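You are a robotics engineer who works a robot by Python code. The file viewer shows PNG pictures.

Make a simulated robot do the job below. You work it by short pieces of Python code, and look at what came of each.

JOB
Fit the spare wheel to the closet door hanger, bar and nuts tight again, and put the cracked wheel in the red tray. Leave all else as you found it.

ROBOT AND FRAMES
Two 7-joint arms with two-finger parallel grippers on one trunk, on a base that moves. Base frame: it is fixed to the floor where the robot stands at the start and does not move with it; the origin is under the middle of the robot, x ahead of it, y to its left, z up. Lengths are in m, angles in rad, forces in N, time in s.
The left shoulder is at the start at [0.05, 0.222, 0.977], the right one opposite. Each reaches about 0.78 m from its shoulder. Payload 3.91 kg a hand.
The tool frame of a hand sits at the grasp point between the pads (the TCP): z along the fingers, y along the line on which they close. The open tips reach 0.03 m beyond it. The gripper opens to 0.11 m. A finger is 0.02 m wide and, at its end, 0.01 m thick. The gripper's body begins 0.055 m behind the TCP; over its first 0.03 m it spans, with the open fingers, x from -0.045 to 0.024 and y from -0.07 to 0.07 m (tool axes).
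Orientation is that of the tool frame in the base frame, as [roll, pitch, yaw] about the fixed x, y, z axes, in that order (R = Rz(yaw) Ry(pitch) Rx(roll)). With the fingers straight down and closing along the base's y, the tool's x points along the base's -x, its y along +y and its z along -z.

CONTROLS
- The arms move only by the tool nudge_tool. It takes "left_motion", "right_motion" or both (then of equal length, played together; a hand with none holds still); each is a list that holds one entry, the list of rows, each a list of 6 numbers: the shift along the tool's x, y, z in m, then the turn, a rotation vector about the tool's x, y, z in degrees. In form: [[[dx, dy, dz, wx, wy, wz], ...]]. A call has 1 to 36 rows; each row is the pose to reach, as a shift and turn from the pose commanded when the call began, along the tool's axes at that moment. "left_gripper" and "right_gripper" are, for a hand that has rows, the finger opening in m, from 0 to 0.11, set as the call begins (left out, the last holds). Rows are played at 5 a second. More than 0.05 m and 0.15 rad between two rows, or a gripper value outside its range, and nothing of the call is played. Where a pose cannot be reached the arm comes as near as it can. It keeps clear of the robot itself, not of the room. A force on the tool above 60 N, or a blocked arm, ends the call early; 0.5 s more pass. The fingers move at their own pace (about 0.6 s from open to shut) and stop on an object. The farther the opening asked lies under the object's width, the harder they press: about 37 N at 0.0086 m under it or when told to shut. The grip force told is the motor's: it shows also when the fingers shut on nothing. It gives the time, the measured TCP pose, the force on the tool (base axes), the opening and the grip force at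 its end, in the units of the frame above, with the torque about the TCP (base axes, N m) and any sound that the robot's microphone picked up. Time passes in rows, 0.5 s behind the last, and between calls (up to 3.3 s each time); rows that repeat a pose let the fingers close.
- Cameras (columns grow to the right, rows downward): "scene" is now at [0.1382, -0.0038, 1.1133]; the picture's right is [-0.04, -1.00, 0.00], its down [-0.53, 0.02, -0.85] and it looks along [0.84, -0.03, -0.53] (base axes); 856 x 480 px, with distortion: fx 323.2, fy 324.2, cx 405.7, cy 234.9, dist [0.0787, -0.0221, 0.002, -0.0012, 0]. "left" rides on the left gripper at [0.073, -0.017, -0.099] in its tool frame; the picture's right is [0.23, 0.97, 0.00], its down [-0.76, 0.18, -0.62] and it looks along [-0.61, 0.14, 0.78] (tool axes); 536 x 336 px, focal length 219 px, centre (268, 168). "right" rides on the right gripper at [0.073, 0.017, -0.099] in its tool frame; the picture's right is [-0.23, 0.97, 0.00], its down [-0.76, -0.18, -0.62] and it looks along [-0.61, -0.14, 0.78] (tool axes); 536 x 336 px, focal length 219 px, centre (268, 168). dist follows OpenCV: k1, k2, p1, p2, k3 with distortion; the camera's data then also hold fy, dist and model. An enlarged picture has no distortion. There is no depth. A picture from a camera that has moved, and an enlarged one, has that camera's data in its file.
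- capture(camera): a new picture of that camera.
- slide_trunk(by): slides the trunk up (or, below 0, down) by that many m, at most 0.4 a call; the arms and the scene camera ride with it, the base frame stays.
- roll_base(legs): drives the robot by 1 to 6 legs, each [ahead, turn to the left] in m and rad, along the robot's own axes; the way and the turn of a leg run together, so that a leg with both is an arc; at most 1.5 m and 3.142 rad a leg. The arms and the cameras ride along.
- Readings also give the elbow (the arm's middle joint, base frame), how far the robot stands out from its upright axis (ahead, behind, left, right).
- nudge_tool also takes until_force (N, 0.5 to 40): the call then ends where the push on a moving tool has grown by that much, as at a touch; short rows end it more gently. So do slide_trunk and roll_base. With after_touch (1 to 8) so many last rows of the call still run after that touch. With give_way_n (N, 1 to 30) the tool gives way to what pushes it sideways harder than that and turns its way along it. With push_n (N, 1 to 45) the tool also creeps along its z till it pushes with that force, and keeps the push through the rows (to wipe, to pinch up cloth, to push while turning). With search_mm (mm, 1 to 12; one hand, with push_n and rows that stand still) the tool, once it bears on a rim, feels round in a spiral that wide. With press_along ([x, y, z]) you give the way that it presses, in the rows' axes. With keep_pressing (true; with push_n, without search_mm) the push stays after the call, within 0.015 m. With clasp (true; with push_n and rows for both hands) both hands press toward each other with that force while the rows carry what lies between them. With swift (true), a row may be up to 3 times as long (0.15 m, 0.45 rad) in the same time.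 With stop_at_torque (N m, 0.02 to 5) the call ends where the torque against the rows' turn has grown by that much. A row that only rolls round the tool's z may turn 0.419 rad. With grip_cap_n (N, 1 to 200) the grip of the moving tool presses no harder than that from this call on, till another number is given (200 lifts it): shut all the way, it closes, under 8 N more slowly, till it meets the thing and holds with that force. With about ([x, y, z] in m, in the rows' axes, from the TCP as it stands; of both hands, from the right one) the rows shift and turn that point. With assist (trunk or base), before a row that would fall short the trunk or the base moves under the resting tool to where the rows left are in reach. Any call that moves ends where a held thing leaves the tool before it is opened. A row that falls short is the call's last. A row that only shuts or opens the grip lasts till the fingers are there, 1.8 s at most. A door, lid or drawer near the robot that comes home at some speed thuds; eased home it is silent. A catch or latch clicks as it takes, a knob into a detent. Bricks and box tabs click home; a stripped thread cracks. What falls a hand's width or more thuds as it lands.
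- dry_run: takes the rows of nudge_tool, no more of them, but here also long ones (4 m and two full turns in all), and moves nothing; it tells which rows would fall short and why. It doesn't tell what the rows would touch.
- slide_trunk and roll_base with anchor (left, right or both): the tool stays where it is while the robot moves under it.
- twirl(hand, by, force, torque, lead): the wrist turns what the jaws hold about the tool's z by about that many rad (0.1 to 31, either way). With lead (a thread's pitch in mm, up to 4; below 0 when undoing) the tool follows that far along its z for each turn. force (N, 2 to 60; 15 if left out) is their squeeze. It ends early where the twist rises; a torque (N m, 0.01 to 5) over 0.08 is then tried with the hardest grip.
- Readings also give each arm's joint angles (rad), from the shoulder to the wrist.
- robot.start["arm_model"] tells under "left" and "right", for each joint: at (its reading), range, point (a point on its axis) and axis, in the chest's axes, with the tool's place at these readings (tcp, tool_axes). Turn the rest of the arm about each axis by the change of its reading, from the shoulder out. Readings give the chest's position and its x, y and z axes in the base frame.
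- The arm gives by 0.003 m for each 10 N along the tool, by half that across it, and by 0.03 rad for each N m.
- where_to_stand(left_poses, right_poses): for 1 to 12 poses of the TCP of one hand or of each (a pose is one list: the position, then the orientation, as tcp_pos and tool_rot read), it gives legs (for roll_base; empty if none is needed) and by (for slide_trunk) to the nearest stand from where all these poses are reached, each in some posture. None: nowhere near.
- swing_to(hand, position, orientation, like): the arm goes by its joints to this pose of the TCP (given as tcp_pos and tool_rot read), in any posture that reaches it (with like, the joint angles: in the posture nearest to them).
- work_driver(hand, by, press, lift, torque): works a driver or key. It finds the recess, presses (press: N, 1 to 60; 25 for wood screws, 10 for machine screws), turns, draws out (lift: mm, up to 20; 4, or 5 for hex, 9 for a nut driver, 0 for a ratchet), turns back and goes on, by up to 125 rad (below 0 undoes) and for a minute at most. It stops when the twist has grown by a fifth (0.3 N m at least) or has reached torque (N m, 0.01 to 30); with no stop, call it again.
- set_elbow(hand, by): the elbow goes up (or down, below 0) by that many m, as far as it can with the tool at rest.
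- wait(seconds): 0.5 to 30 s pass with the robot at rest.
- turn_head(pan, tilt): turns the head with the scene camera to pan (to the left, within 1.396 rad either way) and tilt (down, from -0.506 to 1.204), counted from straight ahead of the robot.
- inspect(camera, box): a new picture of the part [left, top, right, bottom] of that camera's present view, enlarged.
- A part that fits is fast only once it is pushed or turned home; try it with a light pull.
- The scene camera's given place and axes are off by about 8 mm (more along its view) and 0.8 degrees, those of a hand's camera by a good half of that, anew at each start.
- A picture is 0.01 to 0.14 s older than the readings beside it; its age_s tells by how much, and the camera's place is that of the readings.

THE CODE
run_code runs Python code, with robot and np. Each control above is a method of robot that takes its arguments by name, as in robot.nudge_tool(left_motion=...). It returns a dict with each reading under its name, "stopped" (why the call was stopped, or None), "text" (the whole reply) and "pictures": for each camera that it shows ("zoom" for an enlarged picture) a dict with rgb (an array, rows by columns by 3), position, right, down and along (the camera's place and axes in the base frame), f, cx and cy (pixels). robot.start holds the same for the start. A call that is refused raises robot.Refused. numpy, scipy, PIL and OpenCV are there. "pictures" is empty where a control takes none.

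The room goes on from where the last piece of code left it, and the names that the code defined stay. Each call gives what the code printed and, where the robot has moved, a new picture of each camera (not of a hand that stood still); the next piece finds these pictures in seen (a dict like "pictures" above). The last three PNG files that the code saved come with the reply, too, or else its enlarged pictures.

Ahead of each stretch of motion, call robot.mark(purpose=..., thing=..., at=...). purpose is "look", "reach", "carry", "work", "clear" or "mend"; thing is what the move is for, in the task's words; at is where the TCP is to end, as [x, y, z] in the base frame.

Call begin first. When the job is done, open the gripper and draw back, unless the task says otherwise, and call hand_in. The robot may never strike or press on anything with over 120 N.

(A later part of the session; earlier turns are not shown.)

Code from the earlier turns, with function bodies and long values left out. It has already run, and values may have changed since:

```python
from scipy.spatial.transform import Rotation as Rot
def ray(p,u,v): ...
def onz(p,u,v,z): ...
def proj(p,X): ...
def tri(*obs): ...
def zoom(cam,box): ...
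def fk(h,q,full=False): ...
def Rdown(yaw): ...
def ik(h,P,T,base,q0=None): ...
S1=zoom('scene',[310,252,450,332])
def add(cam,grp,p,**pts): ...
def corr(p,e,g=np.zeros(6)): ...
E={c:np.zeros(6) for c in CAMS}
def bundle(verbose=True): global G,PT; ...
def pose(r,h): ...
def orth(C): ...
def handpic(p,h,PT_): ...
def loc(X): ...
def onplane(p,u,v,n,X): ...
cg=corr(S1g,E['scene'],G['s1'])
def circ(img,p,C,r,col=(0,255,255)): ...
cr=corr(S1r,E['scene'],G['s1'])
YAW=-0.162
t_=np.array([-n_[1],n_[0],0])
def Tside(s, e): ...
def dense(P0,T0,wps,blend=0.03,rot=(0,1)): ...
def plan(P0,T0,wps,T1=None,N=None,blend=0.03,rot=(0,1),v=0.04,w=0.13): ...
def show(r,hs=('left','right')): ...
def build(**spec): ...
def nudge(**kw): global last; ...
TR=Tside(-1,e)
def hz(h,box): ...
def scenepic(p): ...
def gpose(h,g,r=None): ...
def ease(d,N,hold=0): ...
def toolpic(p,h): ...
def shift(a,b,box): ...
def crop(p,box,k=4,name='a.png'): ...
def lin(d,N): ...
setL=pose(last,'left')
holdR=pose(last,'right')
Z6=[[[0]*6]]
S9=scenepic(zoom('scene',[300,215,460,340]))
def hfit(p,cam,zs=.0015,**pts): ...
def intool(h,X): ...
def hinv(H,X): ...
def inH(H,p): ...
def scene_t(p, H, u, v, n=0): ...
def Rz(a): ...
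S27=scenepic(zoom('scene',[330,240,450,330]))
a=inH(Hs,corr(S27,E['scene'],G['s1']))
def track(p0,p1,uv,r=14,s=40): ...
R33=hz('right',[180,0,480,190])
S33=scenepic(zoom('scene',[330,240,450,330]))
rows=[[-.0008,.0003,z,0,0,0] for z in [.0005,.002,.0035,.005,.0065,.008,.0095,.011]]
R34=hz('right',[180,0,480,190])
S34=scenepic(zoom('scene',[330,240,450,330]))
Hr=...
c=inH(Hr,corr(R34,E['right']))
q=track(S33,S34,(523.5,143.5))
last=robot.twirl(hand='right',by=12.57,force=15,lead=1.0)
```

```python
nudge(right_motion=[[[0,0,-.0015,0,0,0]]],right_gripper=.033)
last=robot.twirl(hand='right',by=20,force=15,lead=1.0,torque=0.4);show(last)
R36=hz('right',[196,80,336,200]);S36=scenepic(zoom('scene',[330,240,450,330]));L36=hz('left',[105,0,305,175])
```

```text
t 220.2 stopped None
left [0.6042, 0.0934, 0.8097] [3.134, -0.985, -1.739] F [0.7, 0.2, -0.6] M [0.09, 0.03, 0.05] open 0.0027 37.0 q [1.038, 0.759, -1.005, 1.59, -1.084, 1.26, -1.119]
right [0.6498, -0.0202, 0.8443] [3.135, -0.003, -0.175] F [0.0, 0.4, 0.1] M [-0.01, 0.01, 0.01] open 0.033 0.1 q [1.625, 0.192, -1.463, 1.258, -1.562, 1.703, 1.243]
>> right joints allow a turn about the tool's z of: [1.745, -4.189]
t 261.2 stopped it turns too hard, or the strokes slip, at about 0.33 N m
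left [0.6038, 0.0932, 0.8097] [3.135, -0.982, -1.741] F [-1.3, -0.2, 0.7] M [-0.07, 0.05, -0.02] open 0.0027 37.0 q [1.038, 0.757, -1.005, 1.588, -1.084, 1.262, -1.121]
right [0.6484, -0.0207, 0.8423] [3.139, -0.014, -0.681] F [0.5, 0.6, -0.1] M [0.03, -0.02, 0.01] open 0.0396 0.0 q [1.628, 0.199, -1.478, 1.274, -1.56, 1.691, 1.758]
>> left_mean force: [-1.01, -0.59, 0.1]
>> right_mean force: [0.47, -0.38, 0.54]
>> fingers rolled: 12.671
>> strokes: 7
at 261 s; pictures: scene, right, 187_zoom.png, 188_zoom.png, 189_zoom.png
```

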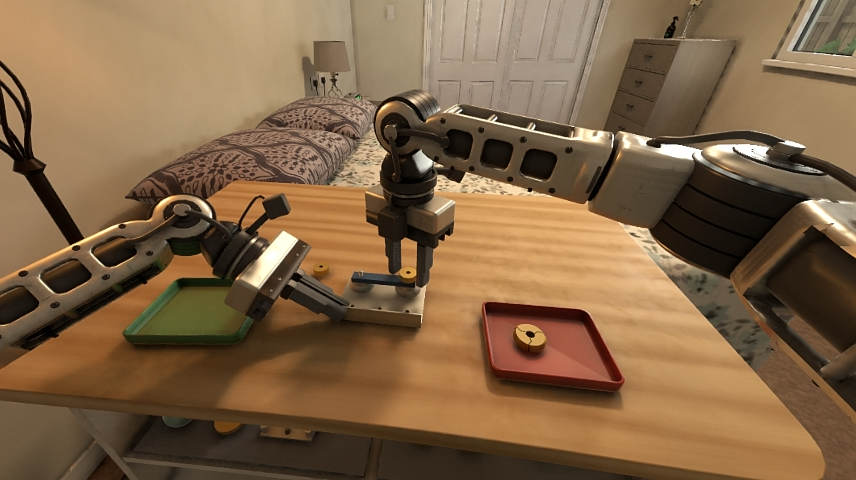

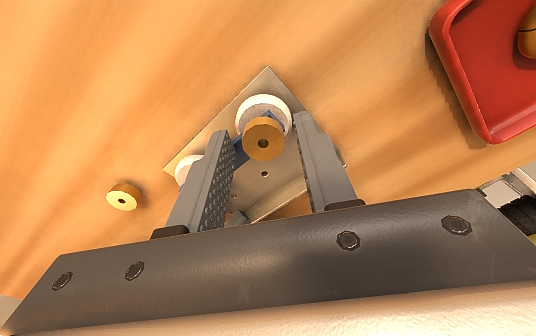

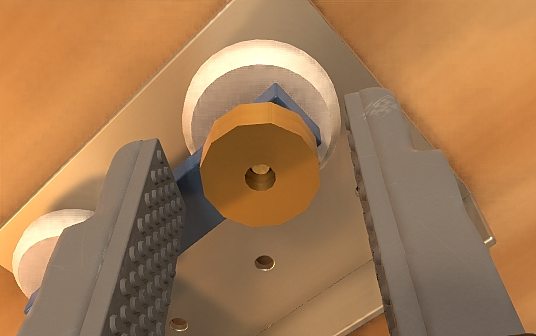

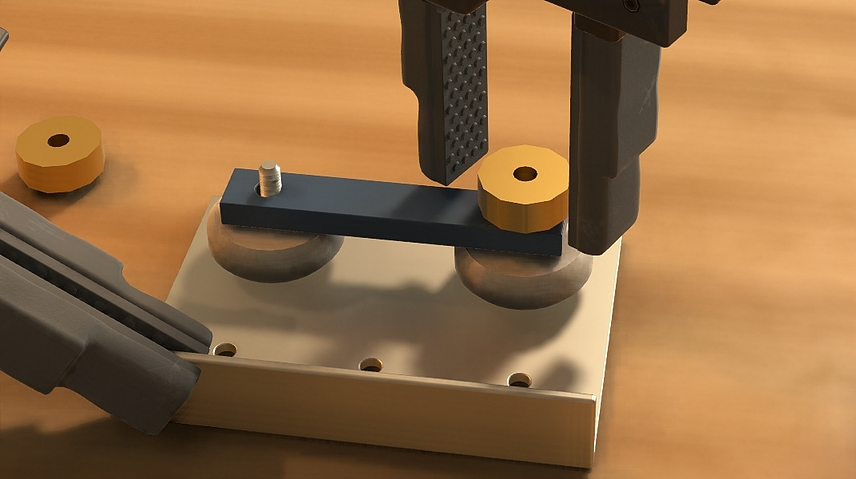

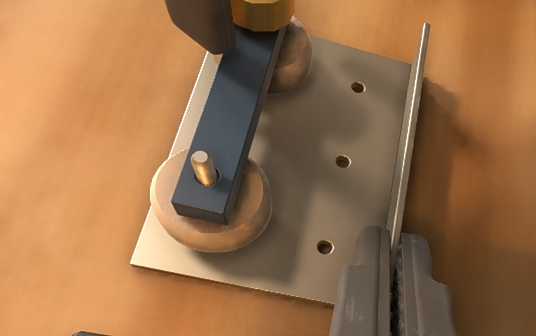

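```python
ref=dict(hL=(225,349),hM=(371,365),hR=(519,380),ftr=(594,397))
Hs=hfit(S36,'scene',zs=1e-4,**{k:track(S27,S36,uv,11,10) for k,uv in ref.items()})
print('nut top now',scene_t(S36,Hs,525,173.5))
H9=hfit(S9,'scene',zs=1e-4,hL=(318,349.5),hM=(423,358.5),hR=(530,368),ftr=(585,380));print('nut top at start',scene_t(S9,H9,532,218.5))
HY=-.182
TR2=Rz(HY-YAW)@TR;Hc=np.array([.6537,.0147,0])
PR2=Hc+Rz(HY)@[-.0629,-.044,.7945]-TR2[:,2]*.03;print(PR2,holdR[0])
Pl,Tl=pose(last,'left');Pr,Tr=pose(last,'right');DL=setL[0]+[0,0,.002]
kw=build(left=dict(wps=[Pl+[0,0,.06]+t_*.02,DL+[0,0,.055],DL],T1=Rdown(YAW+np.pi),rot=(.08,.9),w=.148),
         right=dict(wps=[Pr+[0,0,.04],PR2+[0,0,.062]-t_*.02,PR2],T1=TR2,rot=(.08,.93),w=.148,blend=.02)))
print(len(kw['left_motion'][0]),robot.dry_run(**kw)['text'])
def tips(P,T,rows,o):
    out=[]
    for a in rows:
        R_=T@Rot.from_rotvec(np.radians(a[3:])).as_matrix();p=P+T@a[:3]
        out.append([Rz(-HY)@(p+R_@[x,y,z]-Hc) for x in(-.01,.01) for y in(-o/2-.012,-o/2,o/2,o/2+.012) for z in (.03,.02,.01)])
    return np.array(out)
for h,(P,T),o in(('left',(Pl,Tl),.036),('right',(Pr,Tr),.036)):
    tp_=tips(P,T,kw[h+'_motion'][0],o);print(h);print(np.c_[tp_.min(1),tp_.max(1)[:,:2]].round(3))
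```

```text
Traceback (most recent call last):
  File "code61", line 11
    right=dict(wps=[Pr+[0,0,.04],PR2+[0,0,.062]-t_*.02,PR2],T1=TR2,rot=(.08,.93),w=.148,blend=.02)))
                                                                                                   ^
SyntaxError: unmatched ')'
at 261 s; pictures: none, as the robot has not moved
```

```python
ref=dict(hL=(225,349),hM=(371,365),hR=(519,380),ftr=(594,397))
Hs=hfit(S36,'scene',zs=1e-4,**{k:track(S27,S36,uv,11,10) for k,uv in ref.items()})
print('nut top now',scene_t(S36,Hs,525,173.5))
H9=hfit(S9,'scene',zs=1e-4,hL=(318,349.5),hM=(423,358.5),hR=(530,368),ftr=(585,380));print('nut top at start',scene_t(S9,H9,532,218.5))
HY=-.182
TR2=Rz(HY-YAW)@TR;Hc=np.array([.6537,.0147,0])
PR2=Hc+Rz(HY)@[-.0629,-.044,.7945]-TR2[:,2]*.03;print(PR2,holdR[0])
Pl,Tl=pose(last,'left');Pr,Tr=pose(last,'right');DL=setL[0]+[0,0,.002]
sl=dict(wps=[Pl+[0,0,.06]+t_*.02,DL+[0,0,.055],DL],T1=Rdown(YAW+np.pi),rot=(.08,.9),w=.148)
sr=dict(wps=[Pr+[0,0,.04],PR2+[0,0,.062]-t_*.02,PR2],T1=TR2,rot=(.08,.93),w=.148,blend=.02)
kw=build(left=sl,right=sr)
print(len(kw['left_motion'][0]),robot.dry_run(**kw)['text'])
def tips(P,T,rows,o):
    out=[]
    for a in rows:
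        R_=T@Rot.from_rotvec(np.radians(a[3:])).as_matrix();p=P+T@a[:3]
        out.append([Rz(-HY)@(p+R_@[x,y,z]-Hc) for x in(-.01,.01) for y in(-o/2-.012,-o/2,o/2,o/2+.012) for z in (.03,.02,.01)])
    return np.array(out)
def clear(Q):
    fl=np.linalg.norm(np.maximum(np.abs(Q-[-.063,0,.791])-[.0015,.062,.012],0),axis=-1)
    cyl=lambda t,r,z:np.hypot(np.maximum(np.hypot(Q[...,0],Q[...,1]-t)-r,0),np.maximum(Q[...,2]-z,0))
    return np.min([fl,cyl(.036,.02,.8),cyl(-.036,.02,.8),cyl(.036,.014,.815),cyl(-.036,.014,.821)],0).min(1)
for h,(P,T),o in(('left',(Pl,Tl),.036),('right',(Pr,Tr),.0396)):
    print(h,clear(tips(P,T,kw[h+'_motion'][0],o)).round(3))
```

```text
scene hanger [ 0.6528  0.0142 -0.     -0.1838] res 0.7
nut top now [ 0.     -0.0358  0.82  ]
scene hanger [ 0.6535  0.0156 -0.     -0.1652] res 0.5
nut top at start [ 0.     -0.0358  0.8204]
[ 0.5794 -0.0416  0.8113] [ 0.5807 -0.0402  0.8114]
27 every row is in reach
left [0.013 0.014 0.015 0.016 0.016 0.017 0.019 0.025 0.031 0.036 0.041 0.044
 0.047 0.044 0.042 0.041 0.04  0.039 0.037 0.036 0.033 0.031 0.031 0.031
 0.031 0.031 0.031]
right [0.007 0.007 0.007 0.007 0.009 0.013 0.018 0.024 0.028 0.03  0.032 0.034
 0.036 0.039 0.042 0.043 0.037 0.03  0.024 0.019 0.017 0.017 0.015 0.014
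 0.012 0.012 0.012]
at 261 s; pictures: scene
```

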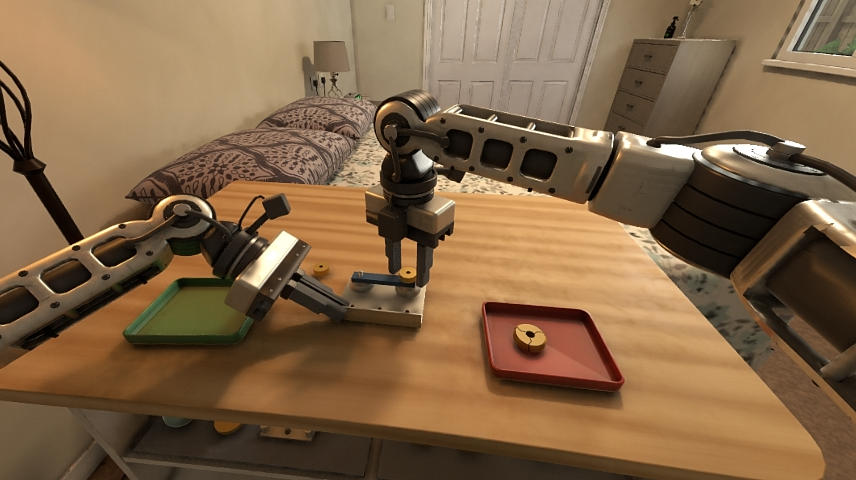

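```python
robot.mark(purpose='clear',thing="hanger's flange",at=last['left_tcp_pos'])
nudge(left_motion=Z6,left_gripper=.038)
robot.mark(purpose='reach',thing="left nut (left hand) and hanger's flange (right hand)",at=setL[0].tolist())
nudge(**kw,right_gripper=.037)
L37=hz('left',[200,80,340,200]);R37=hz('right',[230,0,430,175]);S37=scenepic(zoom('scene',[300,240,430,330]))
```

```text
t 261.8 stopped None
left [0.604, 0.0932, 0.8098] [3.135, -0.986, -1.742] F [0.0, -0.4, 0.2] M [0.03, 0.0, 0.0] open 0.0376 0.0 q [1.038, 0.757, -1.005, 1.588, -1.084, 1.264, -1.121]
right [0.6485, -0.0207, 0.8422] [3.139, -0.014, -0.679] F [-1.3, -0.7, -0.2] M [0.02, -0.01, 0.02] open 0.0396 0.1 q [1.628, 0.199, -1.478, 1.274, -1.56, 1.691, 1.756]
>> left_mean force: [-0.58, -0.31, -0.47]
>> right_mean force: [0.29, 0.13, 0.2]
>> left joints allow a turn about the tool's z of: [1.92, -4.887]
t 267.6 stopped None
left [0.7043, 0.1183, 0.8194] [3.139, -0.002, -0.159] F [0.0, -0.1, 0.4] M [0.01, 0.0, -0.03] open 0.0376 0.0 q [1.564, 0.346, -1.449, 1.121, -1.628, 1.672, 0.613]
right [0.5795, -0.0433, 0.8109] [3.14, -0.979, 1.39] F [-1.0, -0.5, 0.1] M [-0.01, 0.0, -0.03] open 0.0367 0.0 q [1.168, 0.869, -1.295, 1.963, -1.395, 0.726, -0.524]
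>> left joints allow a turn about the tool's z of: [3.491, -2.443]
>> right joints allow a turn about the tool's z of: [5.061, -2.443]
at 268 s; pictures: scene, right, left, 195_zoom.png, 196_zoom.png, 197_zoom.png
```

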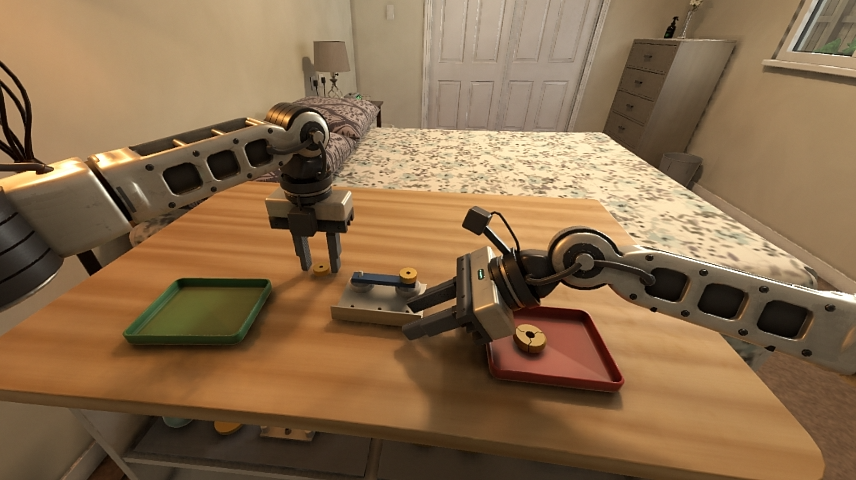

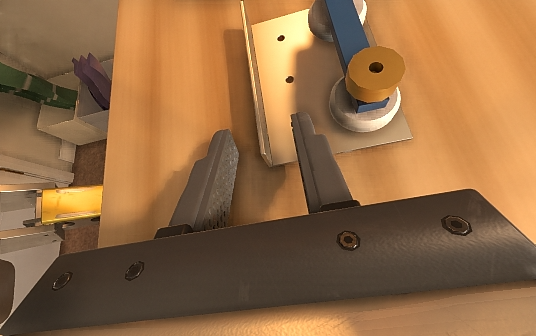

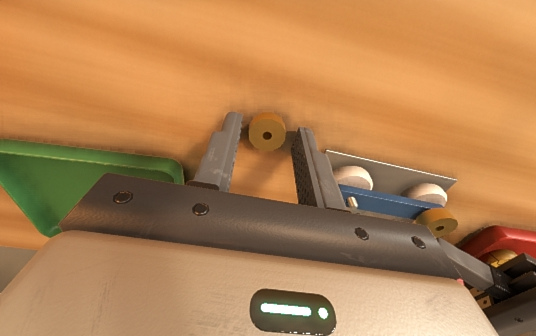

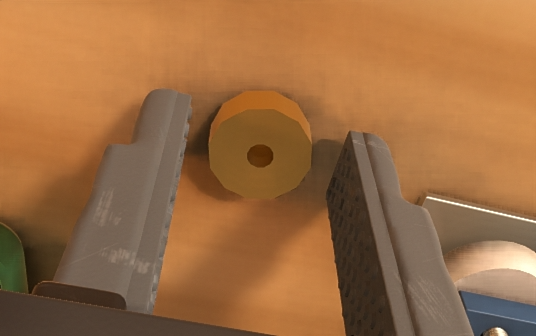

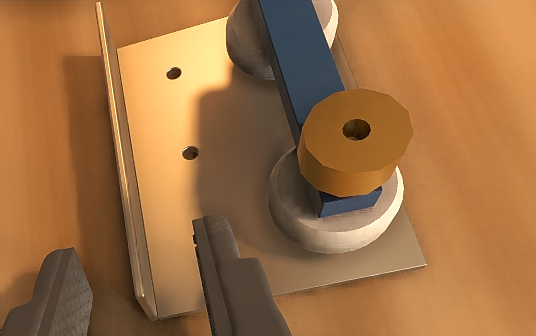

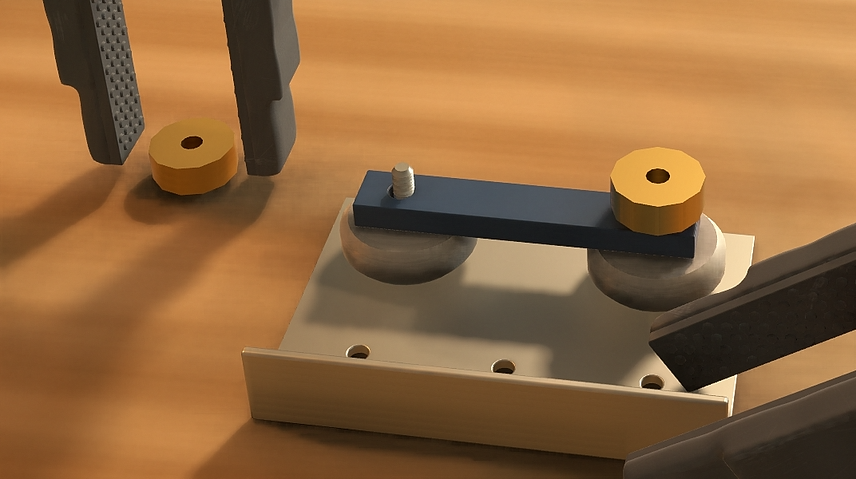

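```python
tp=toolpic(L37,'left');print(onz(tp,260,156,.026),onz(tp,262,161,.0235))
nudge(left_motion=ease([-.0001,-.0003,.0038],2,1),left_gripper=.031,right_motion=[[[0]*6]*3],right_gripper=0.0)
L38=hz('left',[200,80,340,200]);q=track(L37,L38,(260,156),20);S38=scenepic(zoom('scene',[300,240,430,330]))
zz_=last['left_tcp_pos'][2]-.7930;d=onz(tp,*q,zz_);print(q,d)
if abs(d[0])<.001 and zz_<.0238:
    nudge(left_motion=Z6,left_gripper=0.0);L39=hz('left',[200,80,340,200]);print(track(L37,L39,(260,156),20))
    S39=scenepic(zoom('scene',[300,240,430,330]));R39=hz('right',[230,0,430,175])
```

```text
[-0.0001 -0.0006  0.026 ] [ 0.0001 -0.0001  0.0235]
t 268.3 stopped None
left [0.705, 0.1187, 0.8138] [3.139, -0.002, -0.159] F [-0.2, 0.4, 0.5] M [-0.02, 0.02, 0.03] open 0.0314 0.1 q [1.559, 0.346, -1.452, 1.122, -1.632, 1.667, 0.613]
right [0.5795, -0.0433, 0.8109] [3.139, -0.98, 1.394] F [0.4, 0.0, 0.2] M [-0.03, -0.04, 0.09] open 0.0025 37.5 q [1.168, 0.869, -1.295, 1.963, -1.393, 0.728, -0.527]
>> left joints allow a turn about the tool's z of: [3.491, -2.443]
>> right joints allow a turn about the tool's z of: [5.061, -2.443]
(np.float64(259.67400273680687), np.float64(163.4012694656849)) [ 0.0009 -0.0008  0.0208]
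t 268.9 stopped None
left [0.705, 0.1188, 0.8136] [3.139, -0.002, -0.159] F [-1.5, 0.1, -0.2] M [0.01, 0.0, 0.01] open 0.0248 37.1 q [1.557, 0.346, -1.452, 1.122, -1.632, 1.665, 0.613]
right [0.5795, -0.0433, 0.8109] [3.139, -0.98, 1.394] F [-0.5, 0.0, 0.5] M [0.02, -0.03, 0.07] open 0.0025 37.2 q [1.168, 0.869, -1.295, 1.963, -1.393, 0.728, -0.527]
>> left_mean force: [0.18, 0.36, 0.07]
>> right_mean force: [-0.24, -0.19, 0.41]
>> left joints allow a turn about the tool's z of: [3.491, -2.443]
(np.float64(261.60866382718086), np.float64(166.09503764659166))
at 269 s; pictures: scene, right, left, 203_zoom.png, 204_zoom.png, 205_zoom.png
```

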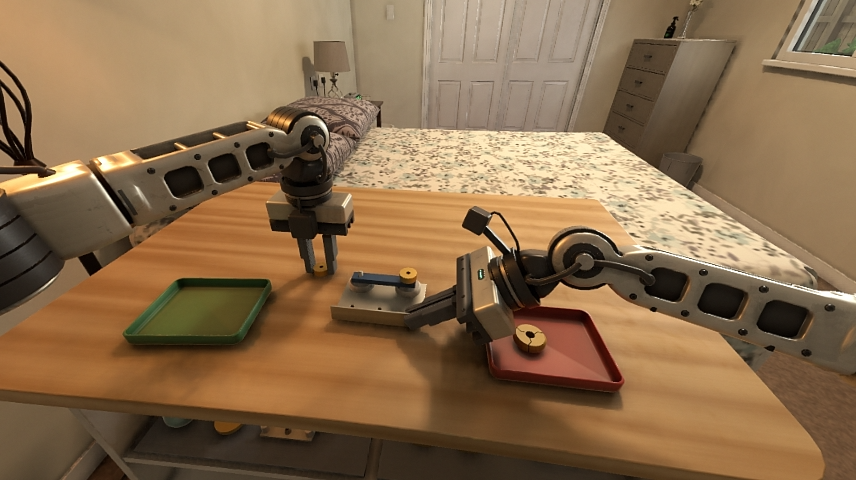

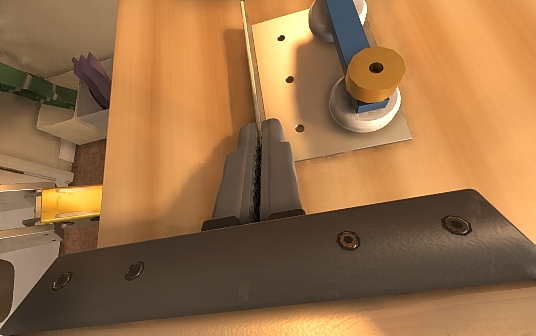

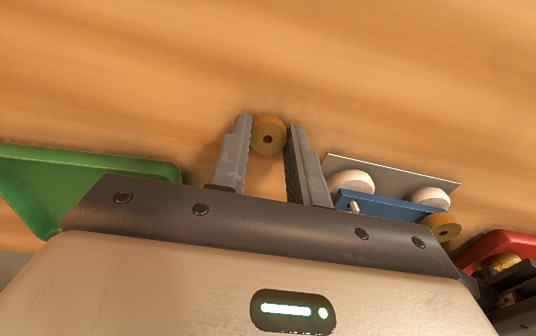

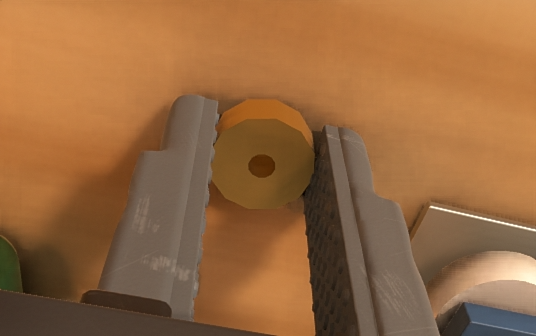

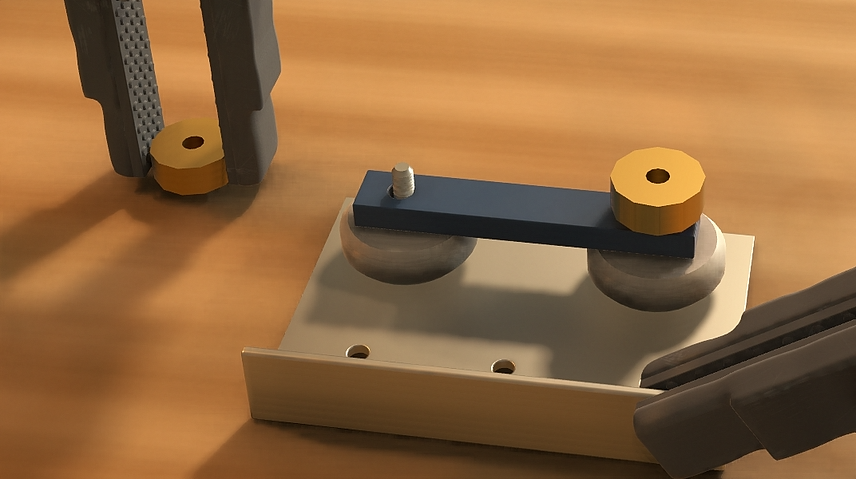

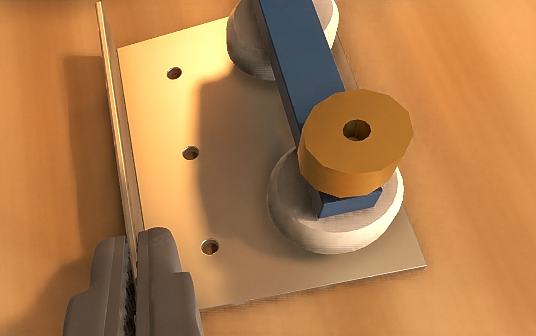

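```python
P,T=pose(last,'left');D=np.array([.6603,.0501,.852])
robot.mark(purpose='carry',thing='left nut',at=[D[0],D[1],.846])
nudge(**build(left=dict(wps=[P+[0,0,.052],D+[0,0,.014],D],T1=Rdown(YAW+np.pi),blend=.022,v=.024)))
L40=hz('left',[190,60,420,205]);S40=scenepic(zoom('scene',[300,240,430,330]))
```

```text
t 271.2 stopped None
left [0.6584, 0.0514, 0.8532] [3.141, 0.004, -0.168] F [0.4, 1.2, 0.0] M [0.03, -0.05, -0.03] open 0.0248 36.7 q [1.616, 0.258, -1.421, 1.258, -1.574, 1.742, 0.836]
right [0.5794, -0.0431, 0.8109] [3.139, -0.98, 1.394] F [0.5, -0.1, -0.7] M [-0.03, -0.01, 0.04] open 0.0025 36.9 q [1.168, 0.869, -1.295, 1.963, -1.395, 0.726, -0.525]
>> left joints allow a turn about the tool's z of: [3.84, -2.094]
at 271 s; pictures: scene, left, 208_zoom.png, 209_zoom.png
```

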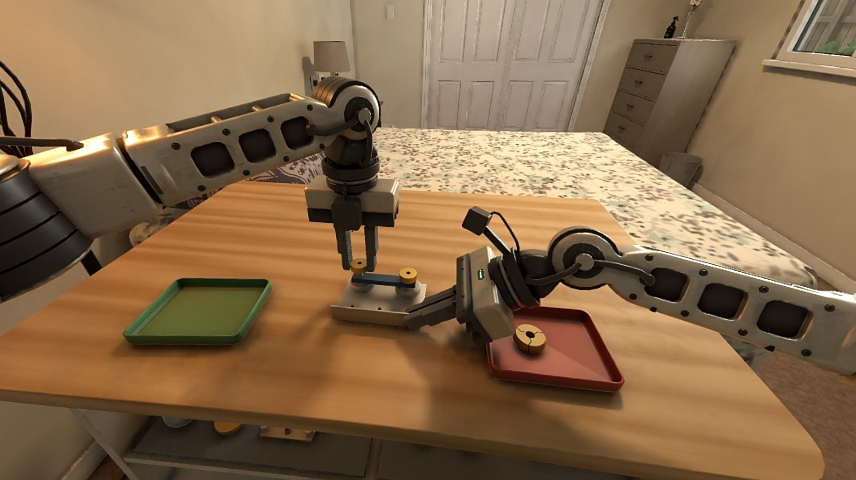

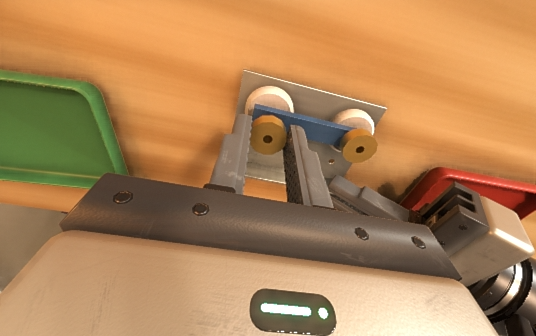

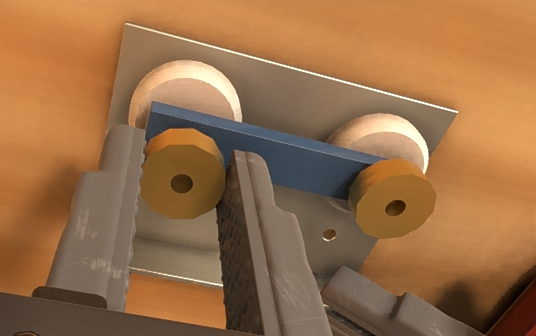

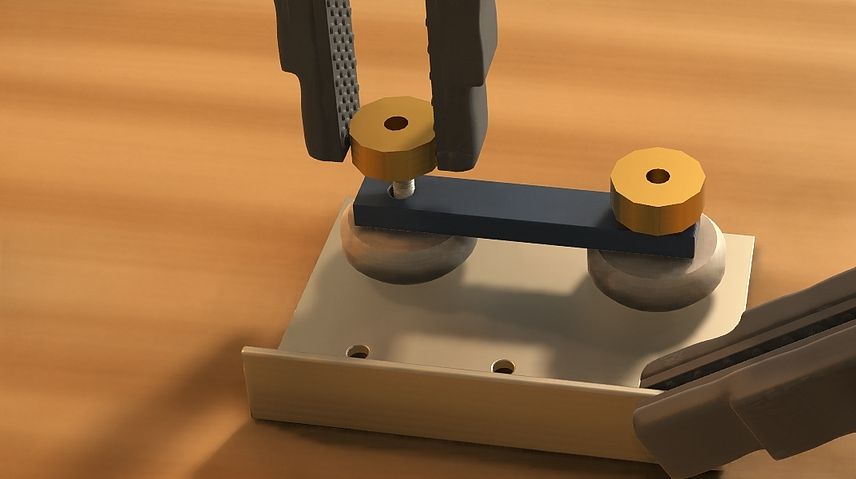

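```python
Hs=hfit(S40,'scene',zs=1e-4,hL=(358,352),hM=(503.5,367.5),nutR=(658,176.5),ftl=(242.5,349),rr=(755,236))
a=inH(Hs,corr(S40,E['scene'],G['s1']))
refL=dict(nutR=(395.5,208),hR=(329.5,235.5),rl=(125,22),rr=(459,111))
Hl=hfit(L40,'left',**refL);b=inH(Hl,corr(L40,E['left']))
print('stud in tool',intool('left',Hl('sL')),Hl('sL'))
print('nut top',tri((a,396.5,123),(b,182,183.5)),'stud by scene',onz(a,402,168,.8145))
print(fk('left',last['left_joint angles'])[0]+[.1486,0,.9775])
```

```text
scene hanger [ 0.6521  0.0141 -0.     -0.1897] res 1.8
left hanger [ 0.6538  0.0161  0.0002 -0.186 ] res 0.9
stud in tool [ 0.0021 -0.0004  0.0385] [0.6604 0.0515 0.8147]
nut top (array([-0.0021,  0.0358,  0.8315]), [0.00016768045199179766, 0.0001676804519918036]) stud by scene [-0.0003  0.0361  0.8145]
[0.6595 0.0507 0.8515]
at 271 s; pictures: none, as the robot has not moved
```

```python
rows=[[.0014,-.0005,z,0,0,0] for z in [.0005,.002,.0035,.005,.0065,.008,.0095,.011,.0125]]
nudge(left_motion=[rows],until_force=4)
L41=hz('left',[190,60,420,205]);S41=scenepic(zoom('scene',[300,240,430,330]))
Hl=hfit(L41,'left',**{k:track(L40,L41,uv,12,30) for k,uv in refL.items()});b=inH(Hl,corr(L41,E['left']))
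q=track(S40,S41,(396.5,123))
print(q,'stud in tool',intool('left',Hl('sL')),'nut top',tri((a,*q),(b,*track(L40,L41,(182,183.5)))))
```

```text
t 273.3 stopped stopped in row 8 (left hand): the force on the tool changed by as much as was asked; the commanded pose now lies on the row's line, as far along as the tool got
left [0.6618, 0.0502, 0.8457] [3.141, 0.003, -0.168] F [0.0, -0.4, 1.3] M [-0.03, -0.01, 0.01] open 0.0248 36.8 q [1.604, 0.258, -1.426, 1.255, -1.583, 1.728, 0.831]
right [0.5792, -0.0428, 0.8109] [3.139, -0.982, 1.394] F [-0.2, -0.1, 1.3] M [0.23, -0.1, 0.1] open 0.0025 37.3 q [1.168, 0.869, -1.295, 1.963, -1.395, 0.726, -0.525]
>> left joints allow a turn about the tool's z of: [3.84, -2.094]
>> stopped in row 8 (left hand): the force on the tool changed by as much as was asked; the commanded pose now lies on the row's line, as far along as the tool got
left hanger [ 0.6553  0.015  -0.0002 -0.1844] res 1.0
(np.float64(398.59320990741253), np.float64(141.3074685037136)) stud in tool [ 0.0002 -0.0003  0.0314] nut top (array([-0.0005,  0.036 ,  0.824 ]), [0.0003010631323728452, 0.00030106313237287103])
at 273 s; pictures: scene, left, 212_zoom.png, 213_zoom.png
```

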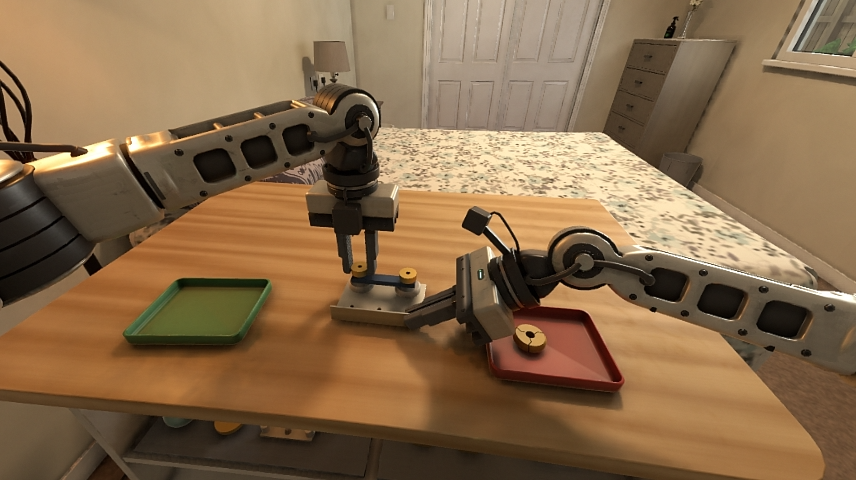

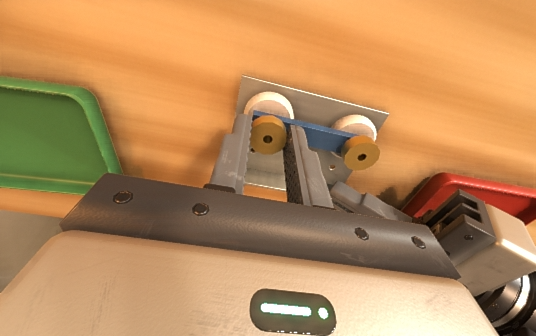

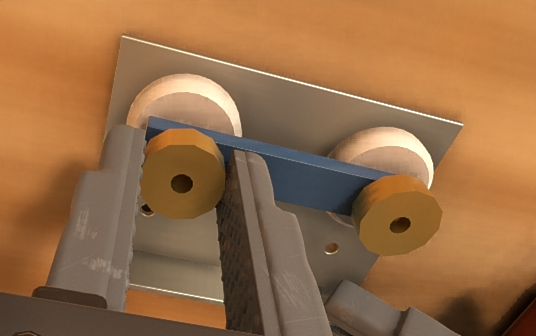

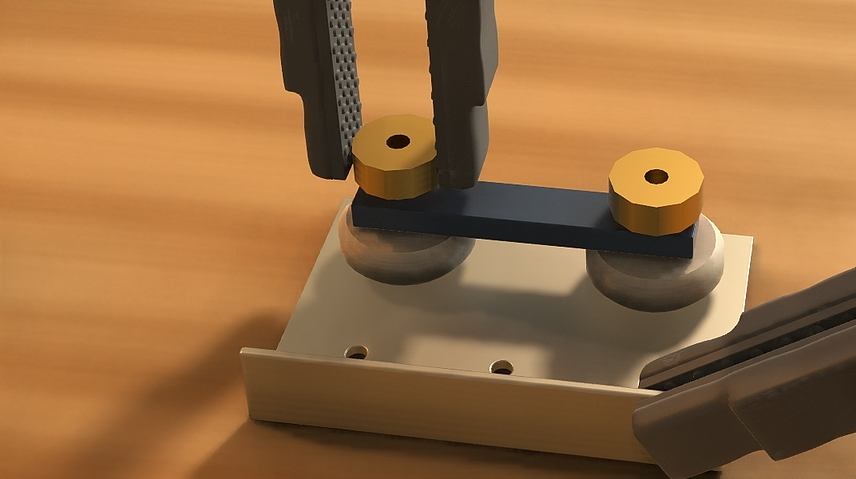

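```python
robot.mark(purpose='work',thing='left nut',at=[.661,.0502,.8415])
last=robot.twirl(hand='left',by=31,force=15,lead=1.0,torque=0.35);show(last)
L42=hz('left',[200,80,340,200]);S42=scenepic(zoom('scene',[300,240,430,330]));R42=hz('right',[230,0,430,175])
```

```text
t 340.6 stopped the twist at the wrist rose to the torque asked for
left [0.6616, 0.0505, 0.8439] [-3.141, 0.016, -1.219] F [0.3, -0.4, -0.6] M [0.0, 0.02, 0.02] open 0.0394 0.2 q [1.613, 0.253, -1.45, 1.25, -1.578, 1.723, -0.22]
right [0.5795, -0.0432, 0.8108] [3.137, -0.982, 1.389] F [0.1, -1.1, 0.0] M [0.06, -0.08, -0.17] open 0.0025 37.2 q [1.168, 0.871, -1.297, 1.967, -1.401, 0.723, -0.517]
>> left_mean force: [-0.08, 0.3, -0.15]
>> right_mean force: [0.85, -1.31, -0.39]
>> fingers rolled: 25.918
>> strokes: 12
at 341 s; pictures: scene, left, 216_zoom.png, 217_zoom.png, 218_zoom.png
```

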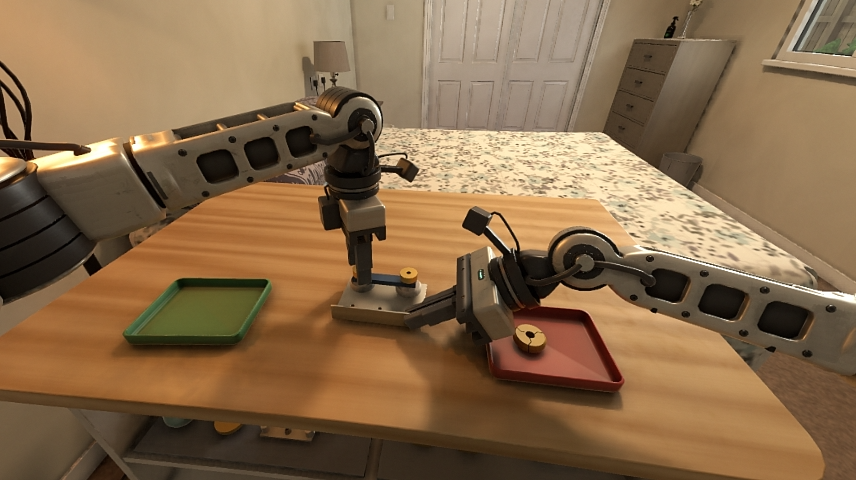

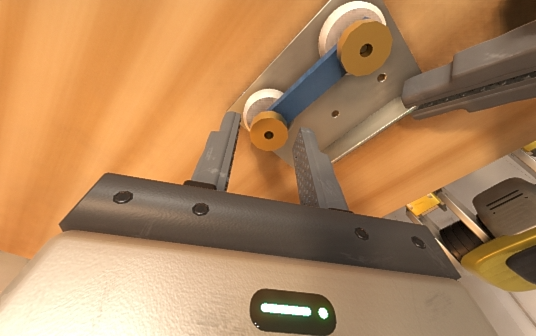

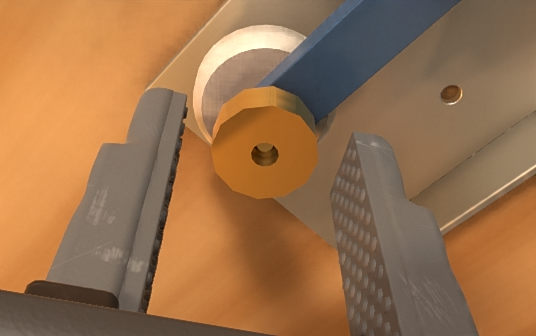

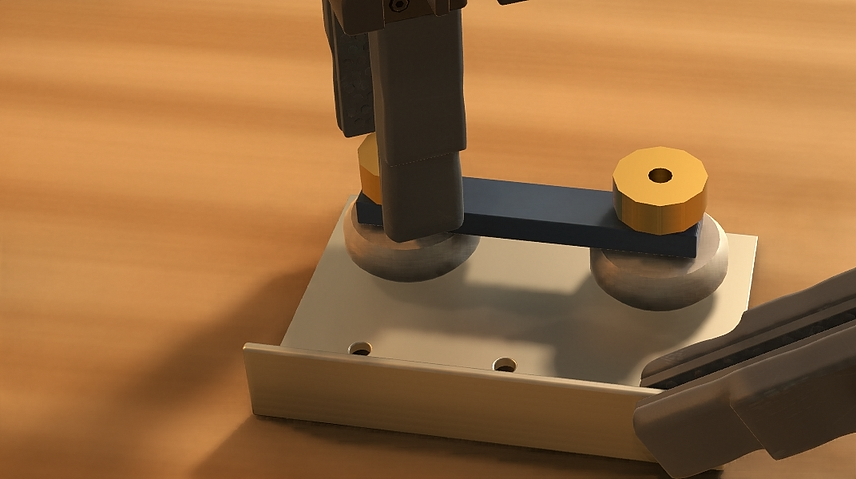

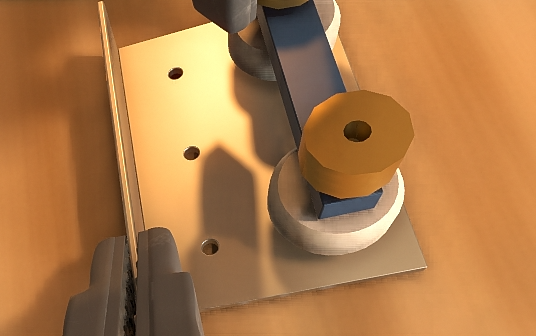

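```python
Pl,Tl=pose(last,'left');Pr,Tr=pose(last,'right')
EL=np.array([.62,.16,.96]);ER=np.array([.56,-.15,.94])
robot.mark(purpose='clear',thing='closet door hanger',at=ER.tolist())
nudge(right_motion=Z6,right_gripper=.036)
kw=build(left=dict(wps=[Pl+[0,0,.06],EL],v=.03),right=dict(wps=[Pr+[0,0,.05]-t_*.02,ER],v=.03))
nudge(**kw)
S43=scenepic(zoom('scene',[310,252,450,332]));S44=scenepic(zoom('scene',[470,290,635,395]));S45=scenepic(zoom('scene',[120,268,280,352]))
```

```text
t 341.1 stopped None
left [0.6615, 0.0505, 0.844] [-3.141, 0.016, -1.22] F [0.1, -0.1, 0.1] M [-0.01, -0.06, 0.0] open 0.0394 0.1 q [1.613, 0.253, -1.45, 1.25, -1.578, 1.723, -0.22]
right [0.5796, -0.0431, 0.8109] [3.137, -0.98, 1.398] F [0.0, 0.7, -0.4] M [0.01, -0.02, -0.02] open 0.0354 0.0 q [1.166, 0.867, -1.293, 1.96, -1.389, 0.728, -0.534]
>> left_mean force: [0.07, 0.15, -0.11]
>> right_mean force: [0.38, -0.3, 0.07]
>> right joints allow a turn about the tool's z of: [5.061, -2.443]
t 343.5 stopped None
left [0.6208, 0.1605, 0.96] [-3.141, 0.015, -1.222] F [0.3, -0.8, -0.1] M [0.0, -0.02, 0.02] open 0.0394 0.1 q [1.979, 0.583, -1.609, 1.48, -1.25, 1.799, -0.295]
right [0.5579, -0.1488, 0.9392] [3.133, -0.98, 1.397] F [0.2, 0.3, 0.3] M [-0.05, 0.0, 0.02] open 0.0354 0.0 q [1.318, 1.176, -1.042, 2.011, -0.983, 1.052, -0.648]
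>> left joints allow a turn about the tool's z of: [2.618, -3.665]
>> right joints allow a turn about the tool's z of: [3.84, -2.443]
at 343 s; pictures: scene, right, left, 222_zoom.png, 223_zoom.png, 224_zoom.png
```

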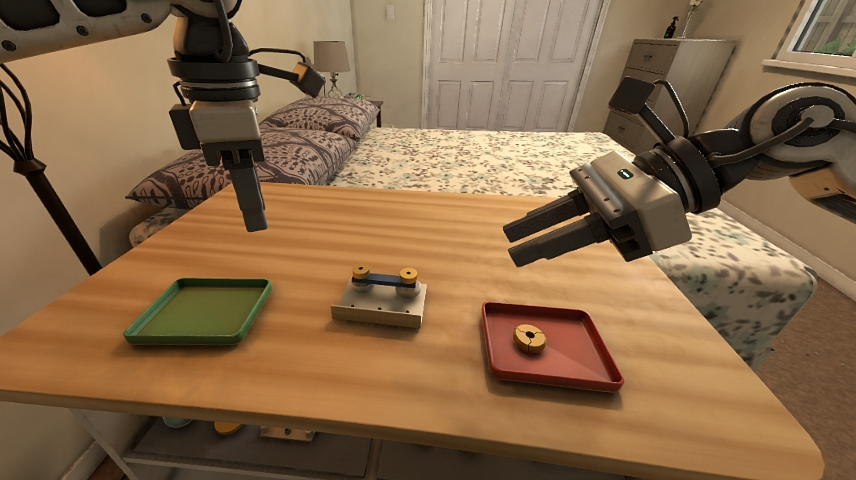

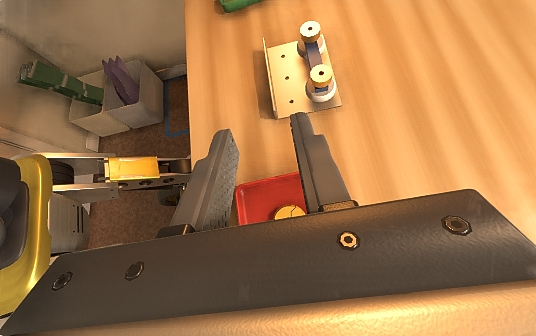

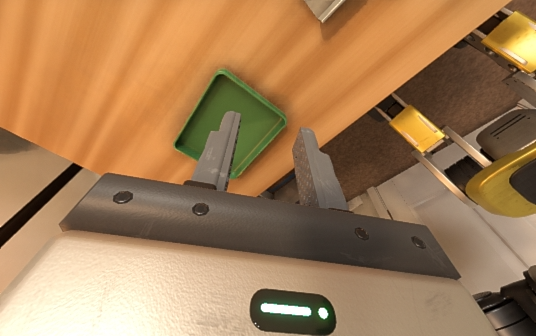

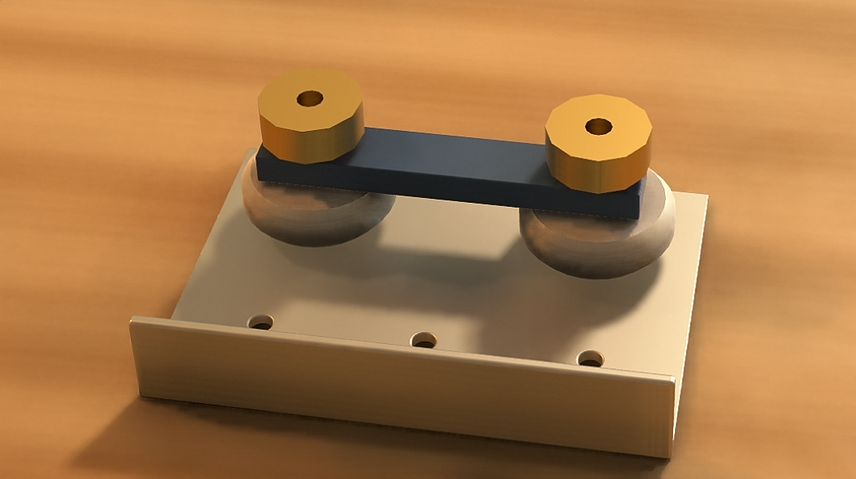

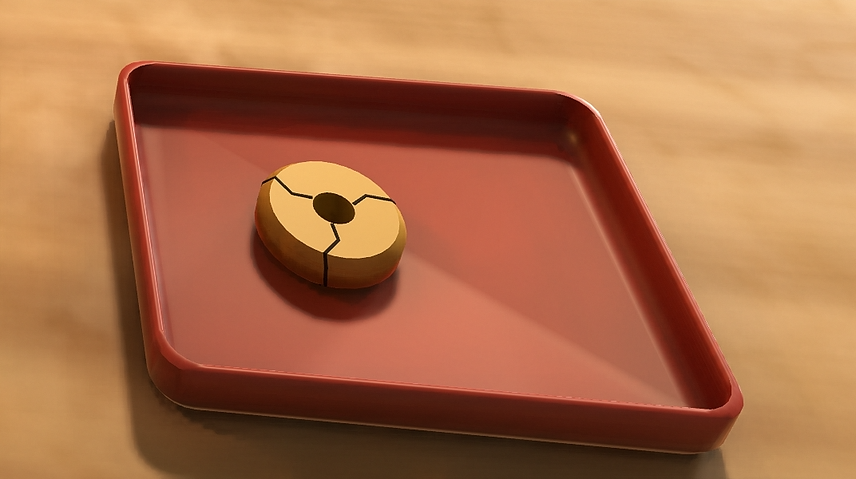

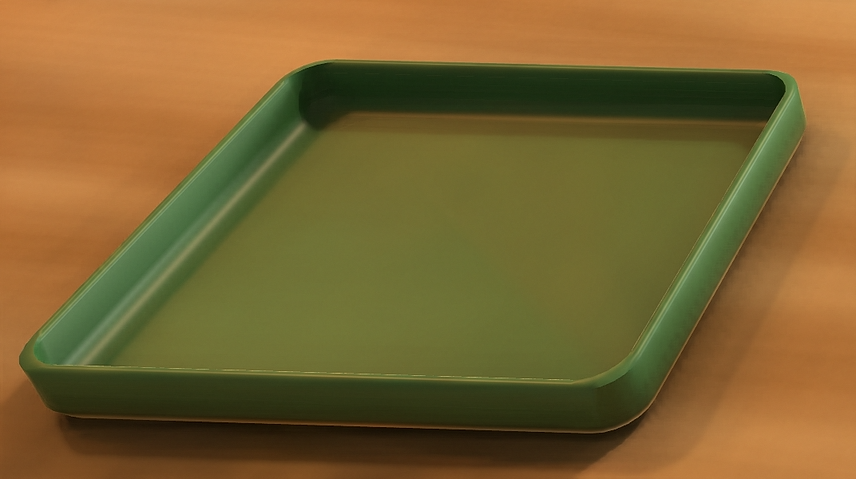

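```python
Ha=hfit(S1,'scene',zs=1e-4,hL=(256,325),hM=(420,339),hR=(588,353),ftl=(125,324),ftr=(675,372),rr=(699,187))
Hb=hfit(S43,'scene',zs=1e-4,hL=(261,322.5),hM=(424.5,340.5),hR=(591,359),ftl=(130,319),ftr=(674,379),rr=(708,194))
print('start',scene_t(S1,Ha,300,98),scene_t(S1,Ha,591.5,120.5));print('now',scene_t(S43,Hb,310,98.5),scene_t(S43,Hb,598.5,126.5))
print('red tray shift',onz(cr,400,376,.797)-onz(cr,400,364,.797),'green tray shift',onz(cg,550,65,.797)-onz(cg,550,58,.797))
```

```text
scene hanger [ 0.6532  0.0158  0.     -0.1635] res 1.1
scene hanger [ 0.6526  0.0137 -0.     -0.1941] res 1.4
start [-0.      0.0361  0.8201] [ 0.     -0.036   0.8201]
now [-0.      0.036   0.8196] [ 0.     -0.0358  0.8195]
red tray shift [-0.0033  0.0013  0.    ] green tray shift [-0.003  -0.0012  0.    ]
at 343 s; pictures: none, as the robot has not moved
```

Request:
hand_in()

```text
Handed in.
```

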